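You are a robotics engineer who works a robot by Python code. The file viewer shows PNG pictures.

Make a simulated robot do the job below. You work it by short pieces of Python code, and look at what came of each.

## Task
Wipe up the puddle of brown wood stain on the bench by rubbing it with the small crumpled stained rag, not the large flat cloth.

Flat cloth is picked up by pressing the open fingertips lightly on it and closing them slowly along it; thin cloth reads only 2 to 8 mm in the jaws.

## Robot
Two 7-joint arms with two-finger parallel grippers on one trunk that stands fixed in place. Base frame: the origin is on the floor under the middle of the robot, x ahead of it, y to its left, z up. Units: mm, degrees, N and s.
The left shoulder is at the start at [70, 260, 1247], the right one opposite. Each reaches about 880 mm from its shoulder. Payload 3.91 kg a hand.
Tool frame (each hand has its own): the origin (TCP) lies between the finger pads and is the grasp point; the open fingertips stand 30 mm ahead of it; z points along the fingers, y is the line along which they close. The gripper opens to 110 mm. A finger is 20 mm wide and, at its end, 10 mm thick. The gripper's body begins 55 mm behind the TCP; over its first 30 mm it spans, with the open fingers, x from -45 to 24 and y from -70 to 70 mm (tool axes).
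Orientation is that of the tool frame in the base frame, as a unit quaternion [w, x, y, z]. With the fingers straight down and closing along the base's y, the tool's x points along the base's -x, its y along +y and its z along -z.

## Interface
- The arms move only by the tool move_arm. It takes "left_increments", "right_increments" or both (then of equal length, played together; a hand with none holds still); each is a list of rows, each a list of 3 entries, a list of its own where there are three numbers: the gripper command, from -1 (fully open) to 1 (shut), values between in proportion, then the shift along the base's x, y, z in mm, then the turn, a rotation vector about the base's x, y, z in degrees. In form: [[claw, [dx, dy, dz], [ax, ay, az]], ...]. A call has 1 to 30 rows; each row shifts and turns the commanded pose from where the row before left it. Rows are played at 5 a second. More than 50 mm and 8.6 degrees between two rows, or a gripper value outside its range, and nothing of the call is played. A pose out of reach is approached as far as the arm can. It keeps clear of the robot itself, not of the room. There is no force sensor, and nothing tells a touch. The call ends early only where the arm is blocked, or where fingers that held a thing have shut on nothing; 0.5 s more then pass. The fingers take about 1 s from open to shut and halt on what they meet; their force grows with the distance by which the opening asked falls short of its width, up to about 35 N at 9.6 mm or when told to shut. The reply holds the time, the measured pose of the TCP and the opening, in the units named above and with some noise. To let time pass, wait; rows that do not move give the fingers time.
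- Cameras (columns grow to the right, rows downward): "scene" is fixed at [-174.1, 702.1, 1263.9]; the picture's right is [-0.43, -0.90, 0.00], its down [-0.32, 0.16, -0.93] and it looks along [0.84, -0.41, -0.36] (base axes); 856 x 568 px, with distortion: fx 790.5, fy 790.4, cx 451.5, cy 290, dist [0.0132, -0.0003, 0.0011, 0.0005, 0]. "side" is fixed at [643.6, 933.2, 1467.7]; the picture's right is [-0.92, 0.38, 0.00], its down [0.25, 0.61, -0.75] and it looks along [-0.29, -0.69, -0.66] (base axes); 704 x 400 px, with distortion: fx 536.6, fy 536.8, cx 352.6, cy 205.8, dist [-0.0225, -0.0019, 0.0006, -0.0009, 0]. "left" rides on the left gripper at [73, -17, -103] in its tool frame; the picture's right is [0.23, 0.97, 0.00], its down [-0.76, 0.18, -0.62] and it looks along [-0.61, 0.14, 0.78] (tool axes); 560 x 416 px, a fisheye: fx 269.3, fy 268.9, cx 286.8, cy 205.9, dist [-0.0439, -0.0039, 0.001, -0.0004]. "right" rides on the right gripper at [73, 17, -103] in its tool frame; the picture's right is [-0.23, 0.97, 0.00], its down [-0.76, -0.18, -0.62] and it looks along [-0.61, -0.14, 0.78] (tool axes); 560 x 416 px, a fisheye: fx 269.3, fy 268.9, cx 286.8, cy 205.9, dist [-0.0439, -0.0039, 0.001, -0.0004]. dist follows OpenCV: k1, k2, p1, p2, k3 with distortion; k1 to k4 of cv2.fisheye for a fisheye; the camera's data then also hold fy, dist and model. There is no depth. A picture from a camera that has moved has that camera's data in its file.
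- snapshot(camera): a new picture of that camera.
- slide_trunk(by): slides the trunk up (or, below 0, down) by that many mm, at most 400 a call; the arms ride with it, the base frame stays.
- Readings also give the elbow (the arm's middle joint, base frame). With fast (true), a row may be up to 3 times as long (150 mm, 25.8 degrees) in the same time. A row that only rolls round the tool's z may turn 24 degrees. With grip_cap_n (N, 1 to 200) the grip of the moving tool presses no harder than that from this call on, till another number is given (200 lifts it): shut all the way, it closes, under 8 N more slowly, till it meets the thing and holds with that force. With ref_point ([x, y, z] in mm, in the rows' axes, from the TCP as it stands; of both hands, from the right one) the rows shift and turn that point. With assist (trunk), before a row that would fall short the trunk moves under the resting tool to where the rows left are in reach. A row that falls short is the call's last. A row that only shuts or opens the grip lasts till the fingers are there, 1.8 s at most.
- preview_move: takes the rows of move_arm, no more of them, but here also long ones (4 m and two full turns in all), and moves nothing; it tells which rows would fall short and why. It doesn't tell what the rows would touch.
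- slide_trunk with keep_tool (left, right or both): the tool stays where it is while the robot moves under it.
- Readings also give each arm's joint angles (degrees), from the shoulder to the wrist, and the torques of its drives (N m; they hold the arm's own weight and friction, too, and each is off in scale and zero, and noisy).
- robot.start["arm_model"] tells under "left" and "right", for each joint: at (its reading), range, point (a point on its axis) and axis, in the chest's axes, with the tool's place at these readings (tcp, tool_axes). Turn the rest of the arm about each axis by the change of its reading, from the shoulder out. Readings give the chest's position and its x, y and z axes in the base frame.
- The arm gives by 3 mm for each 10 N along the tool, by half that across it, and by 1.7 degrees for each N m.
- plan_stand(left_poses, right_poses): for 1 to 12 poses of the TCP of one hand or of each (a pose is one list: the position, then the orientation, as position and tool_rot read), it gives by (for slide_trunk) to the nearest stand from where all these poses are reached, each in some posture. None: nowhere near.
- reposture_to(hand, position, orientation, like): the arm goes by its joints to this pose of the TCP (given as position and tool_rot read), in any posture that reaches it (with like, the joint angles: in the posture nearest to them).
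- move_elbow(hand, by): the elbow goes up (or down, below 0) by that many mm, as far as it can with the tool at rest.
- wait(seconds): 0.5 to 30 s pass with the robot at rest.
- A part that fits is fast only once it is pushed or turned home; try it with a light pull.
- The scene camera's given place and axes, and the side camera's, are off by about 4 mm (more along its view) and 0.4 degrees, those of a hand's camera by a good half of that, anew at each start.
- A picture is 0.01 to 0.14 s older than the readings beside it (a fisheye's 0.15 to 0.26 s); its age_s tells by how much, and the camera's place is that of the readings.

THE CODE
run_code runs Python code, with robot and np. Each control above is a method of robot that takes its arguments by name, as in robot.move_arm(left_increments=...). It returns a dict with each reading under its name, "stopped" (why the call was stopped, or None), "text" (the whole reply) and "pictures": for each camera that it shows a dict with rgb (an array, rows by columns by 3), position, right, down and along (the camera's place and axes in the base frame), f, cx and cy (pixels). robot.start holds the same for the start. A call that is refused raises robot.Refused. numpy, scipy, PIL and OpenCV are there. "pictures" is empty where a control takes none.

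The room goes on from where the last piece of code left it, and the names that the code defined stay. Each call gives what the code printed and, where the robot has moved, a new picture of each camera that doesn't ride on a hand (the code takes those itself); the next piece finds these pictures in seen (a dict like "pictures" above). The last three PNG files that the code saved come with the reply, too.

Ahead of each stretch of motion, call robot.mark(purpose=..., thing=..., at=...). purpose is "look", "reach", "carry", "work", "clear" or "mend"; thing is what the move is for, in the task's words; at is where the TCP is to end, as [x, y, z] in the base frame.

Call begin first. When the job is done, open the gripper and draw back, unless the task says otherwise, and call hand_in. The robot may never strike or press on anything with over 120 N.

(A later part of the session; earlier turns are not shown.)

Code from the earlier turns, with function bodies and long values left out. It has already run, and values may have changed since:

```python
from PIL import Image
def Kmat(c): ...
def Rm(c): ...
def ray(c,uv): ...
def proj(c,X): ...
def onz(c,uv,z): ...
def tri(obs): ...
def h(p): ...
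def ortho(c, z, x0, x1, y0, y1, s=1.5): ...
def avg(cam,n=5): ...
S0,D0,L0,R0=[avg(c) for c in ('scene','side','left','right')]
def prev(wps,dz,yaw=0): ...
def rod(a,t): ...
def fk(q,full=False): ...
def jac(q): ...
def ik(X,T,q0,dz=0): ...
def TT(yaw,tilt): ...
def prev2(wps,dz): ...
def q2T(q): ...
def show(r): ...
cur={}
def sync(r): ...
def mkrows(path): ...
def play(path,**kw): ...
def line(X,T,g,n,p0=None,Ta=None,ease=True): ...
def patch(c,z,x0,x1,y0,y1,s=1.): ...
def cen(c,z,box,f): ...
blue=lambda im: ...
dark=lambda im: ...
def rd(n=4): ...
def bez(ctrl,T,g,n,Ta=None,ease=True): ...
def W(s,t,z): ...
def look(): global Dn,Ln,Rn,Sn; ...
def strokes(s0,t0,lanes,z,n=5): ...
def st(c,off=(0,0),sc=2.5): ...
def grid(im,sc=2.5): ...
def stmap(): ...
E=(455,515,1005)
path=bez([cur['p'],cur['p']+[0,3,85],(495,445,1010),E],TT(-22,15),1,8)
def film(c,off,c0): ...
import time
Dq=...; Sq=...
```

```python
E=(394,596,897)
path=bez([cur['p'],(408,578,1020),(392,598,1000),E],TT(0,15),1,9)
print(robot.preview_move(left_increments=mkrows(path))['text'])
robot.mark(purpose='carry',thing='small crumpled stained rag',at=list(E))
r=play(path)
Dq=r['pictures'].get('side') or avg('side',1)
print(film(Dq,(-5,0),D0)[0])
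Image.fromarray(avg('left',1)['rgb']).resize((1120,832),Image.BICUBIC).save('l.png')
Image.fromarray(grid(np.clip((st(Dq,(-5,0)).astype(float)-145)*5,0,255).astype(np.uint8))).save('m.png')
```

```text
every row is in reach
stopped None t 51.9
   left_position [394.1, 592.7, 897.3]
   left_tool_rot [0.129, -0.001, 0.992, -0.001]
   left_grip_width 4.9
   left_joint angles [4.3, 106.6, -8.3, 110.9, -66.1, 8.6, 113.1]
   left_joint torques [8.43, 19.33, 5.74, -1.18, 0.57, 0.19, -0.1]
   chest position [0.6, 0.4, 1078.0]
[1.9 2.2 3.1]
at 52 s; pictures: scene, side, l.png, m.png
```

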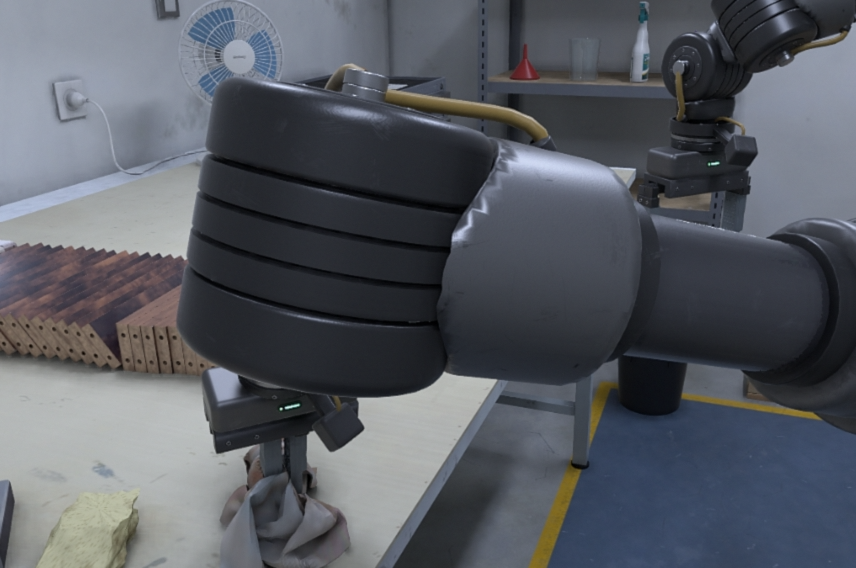

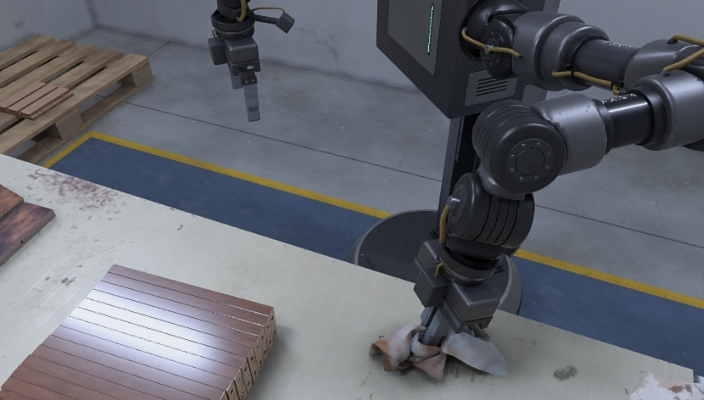

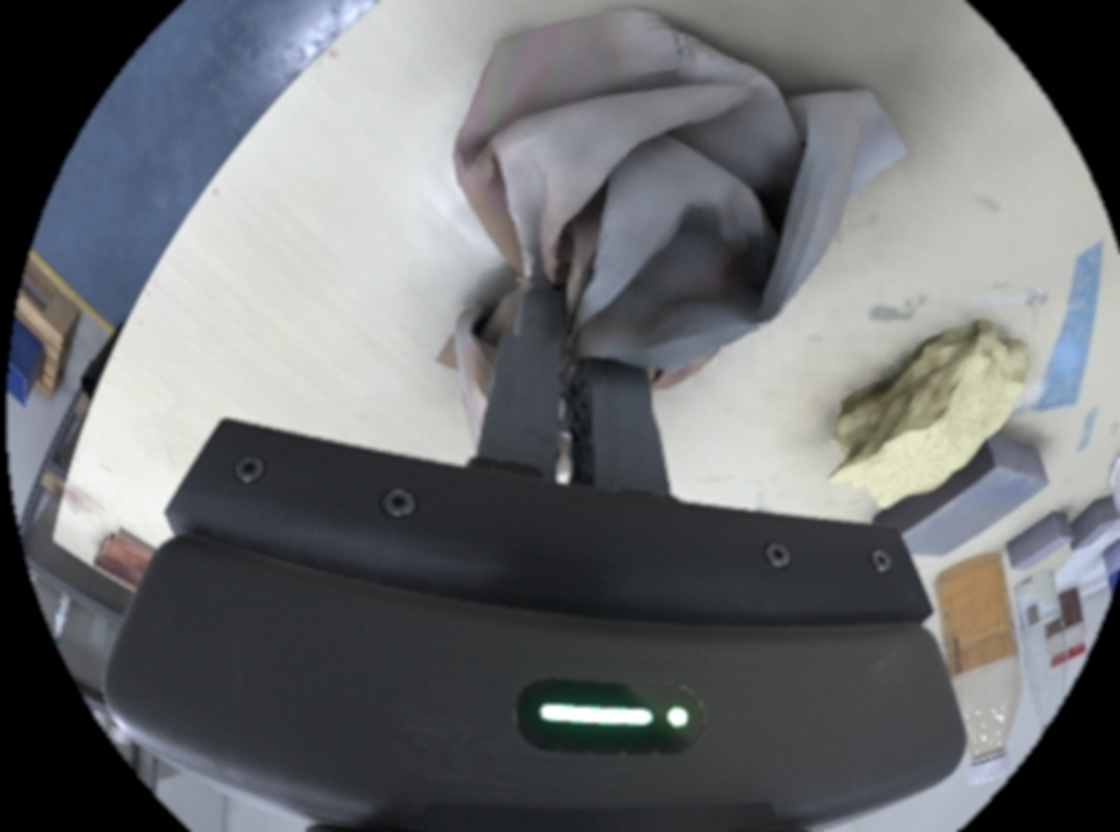

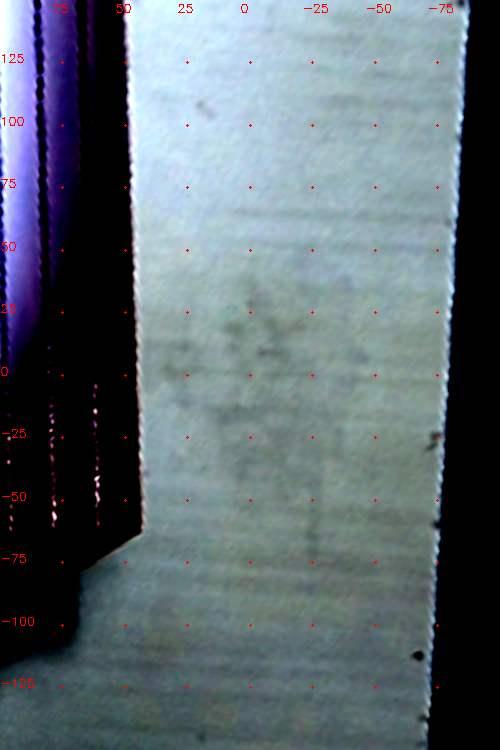

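```python
E=(365,555,1050)
robot.mark(purpose='clear',thing='small crumpled stained rag',at=list(E))
p0=cur['p'].copy();Tc=TT(0,15)
up=bez([p0,p0+[-12,0,70],(372,580,1030),E],Tc,-1,7)
gs=[-.4,-.6,-.8,-1,-1,-1,-1]
path=[(-.2,p0,Tc)]+[(g,X,T) for g,(_,X,T) in zip(gs,up)]
r=play(path)
look();print(film(Dn,(-5,0),D0)[0],film(Sn,(-15,-3),S0)[0]);stmap()
Image.fromarray(Ln['rgb']).resize((1120,832),Image.BICUBIC).save('l.png')
```

```text
stopped None t 54.6
   left_position [369.3, 553.0, 1050.5]
   left_tool_rot [0.13, -0.001, 0.991, -0.001]
   left_grip_width 110.2
   left_joint angles [12.3, 124.3, -2.0, 114.6, -69.7, 28.7, 120.2]
   left_joint torques [6.53, 16.57, 5.0, -3.62, 0.64, 0.19, 0.05]
   chest position [0.6, 0.0, 1077.8]
[1.3 1.7 2.7] [1.  1.4 2.3]
at 55 s; pictures: scene, side, v.png, m.png, l.png
```

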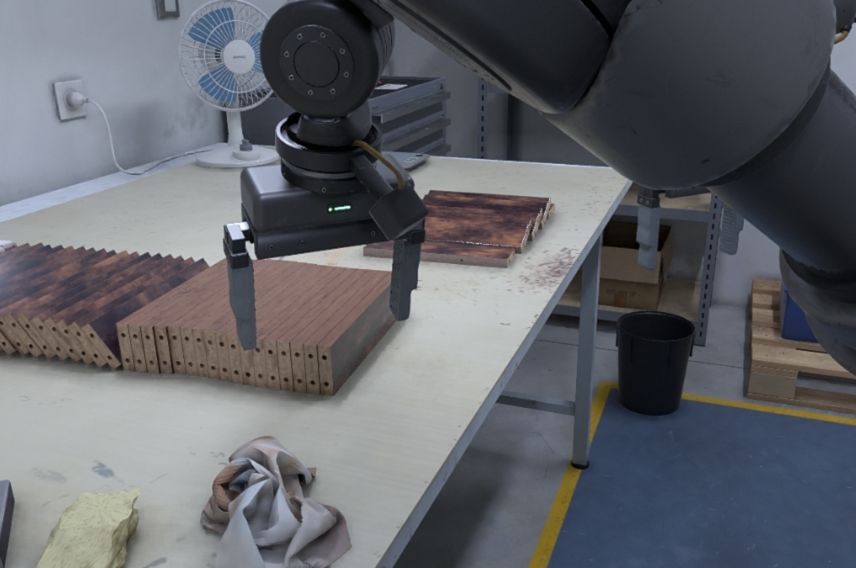

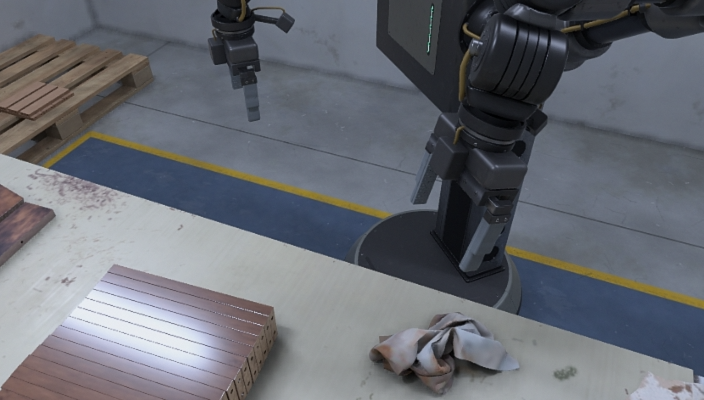

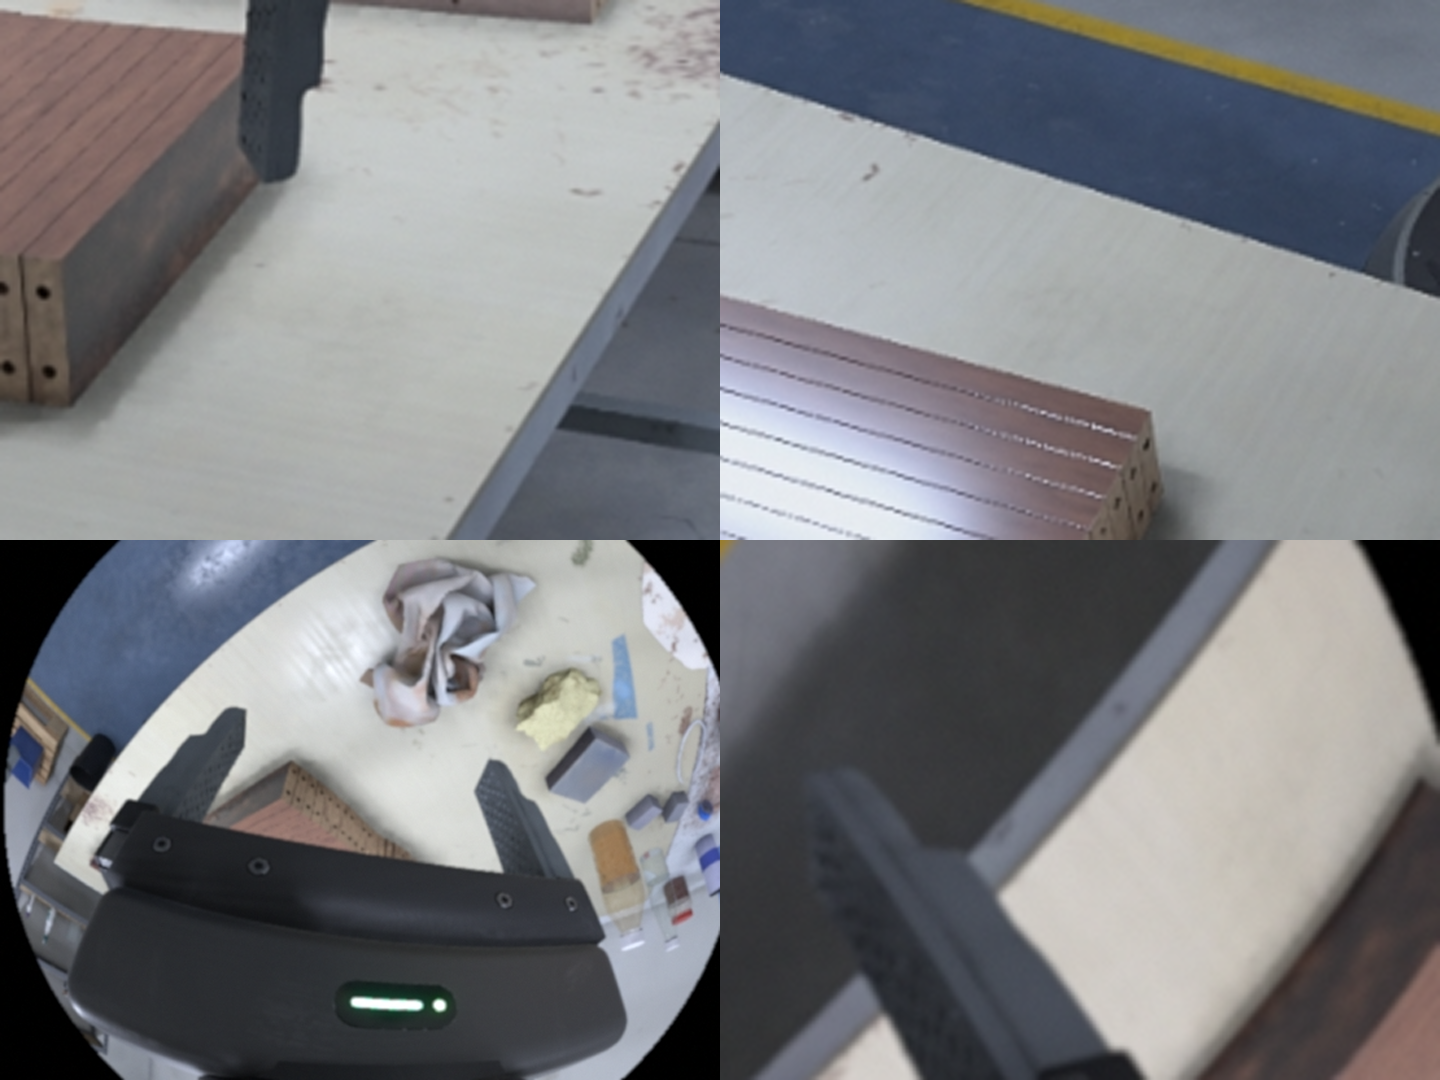

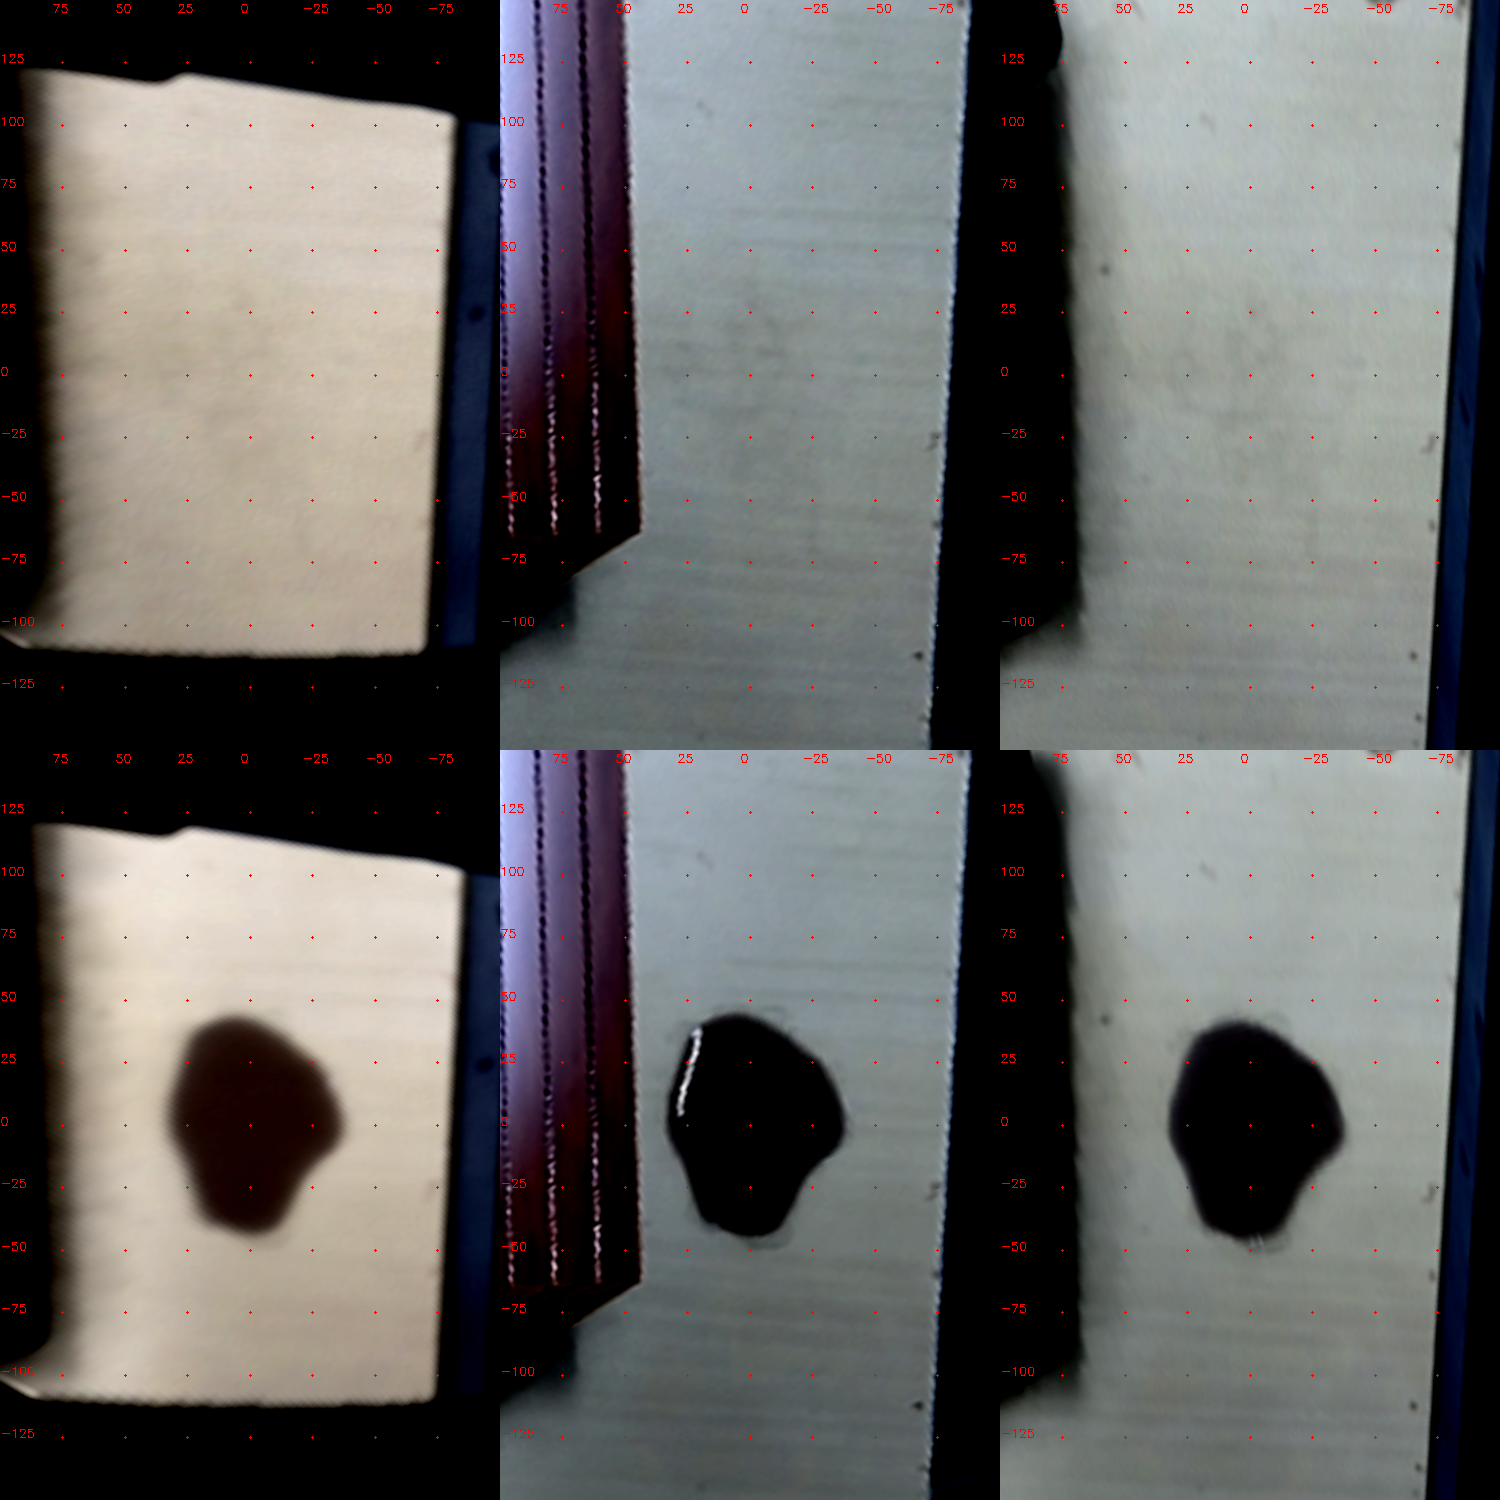

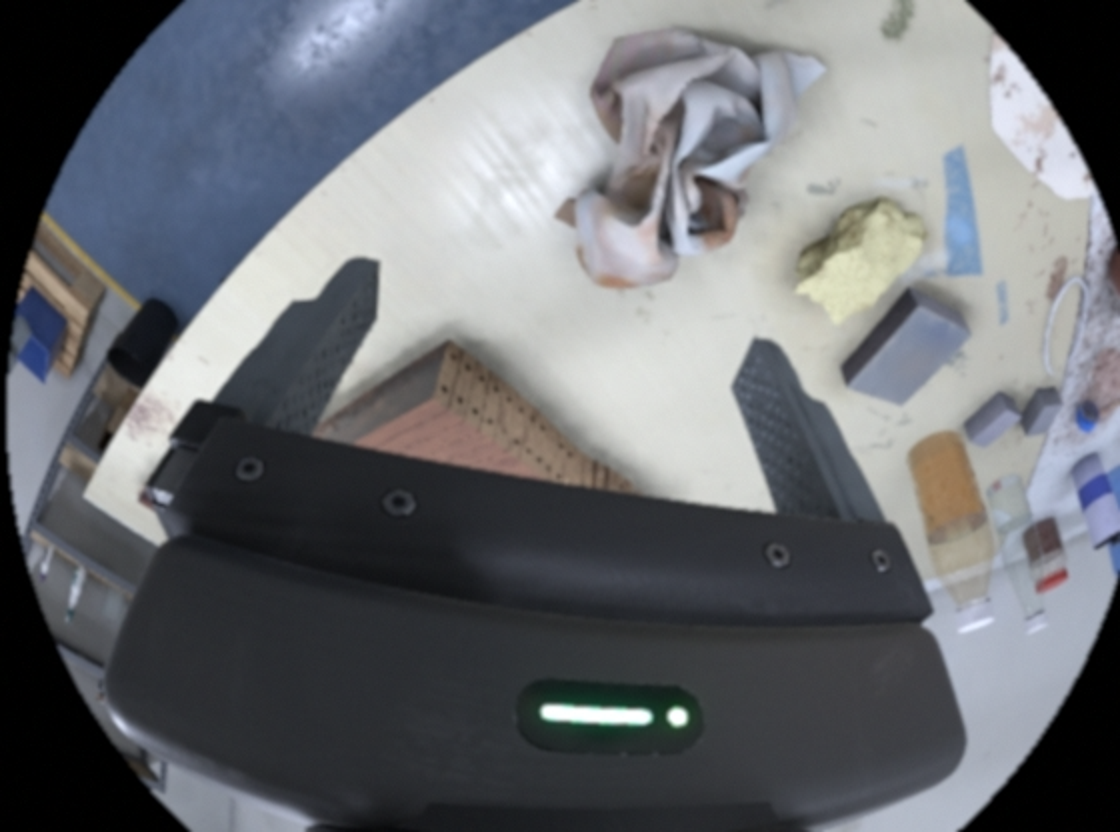

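Request:
hand_in()

```text
Handed in.
```

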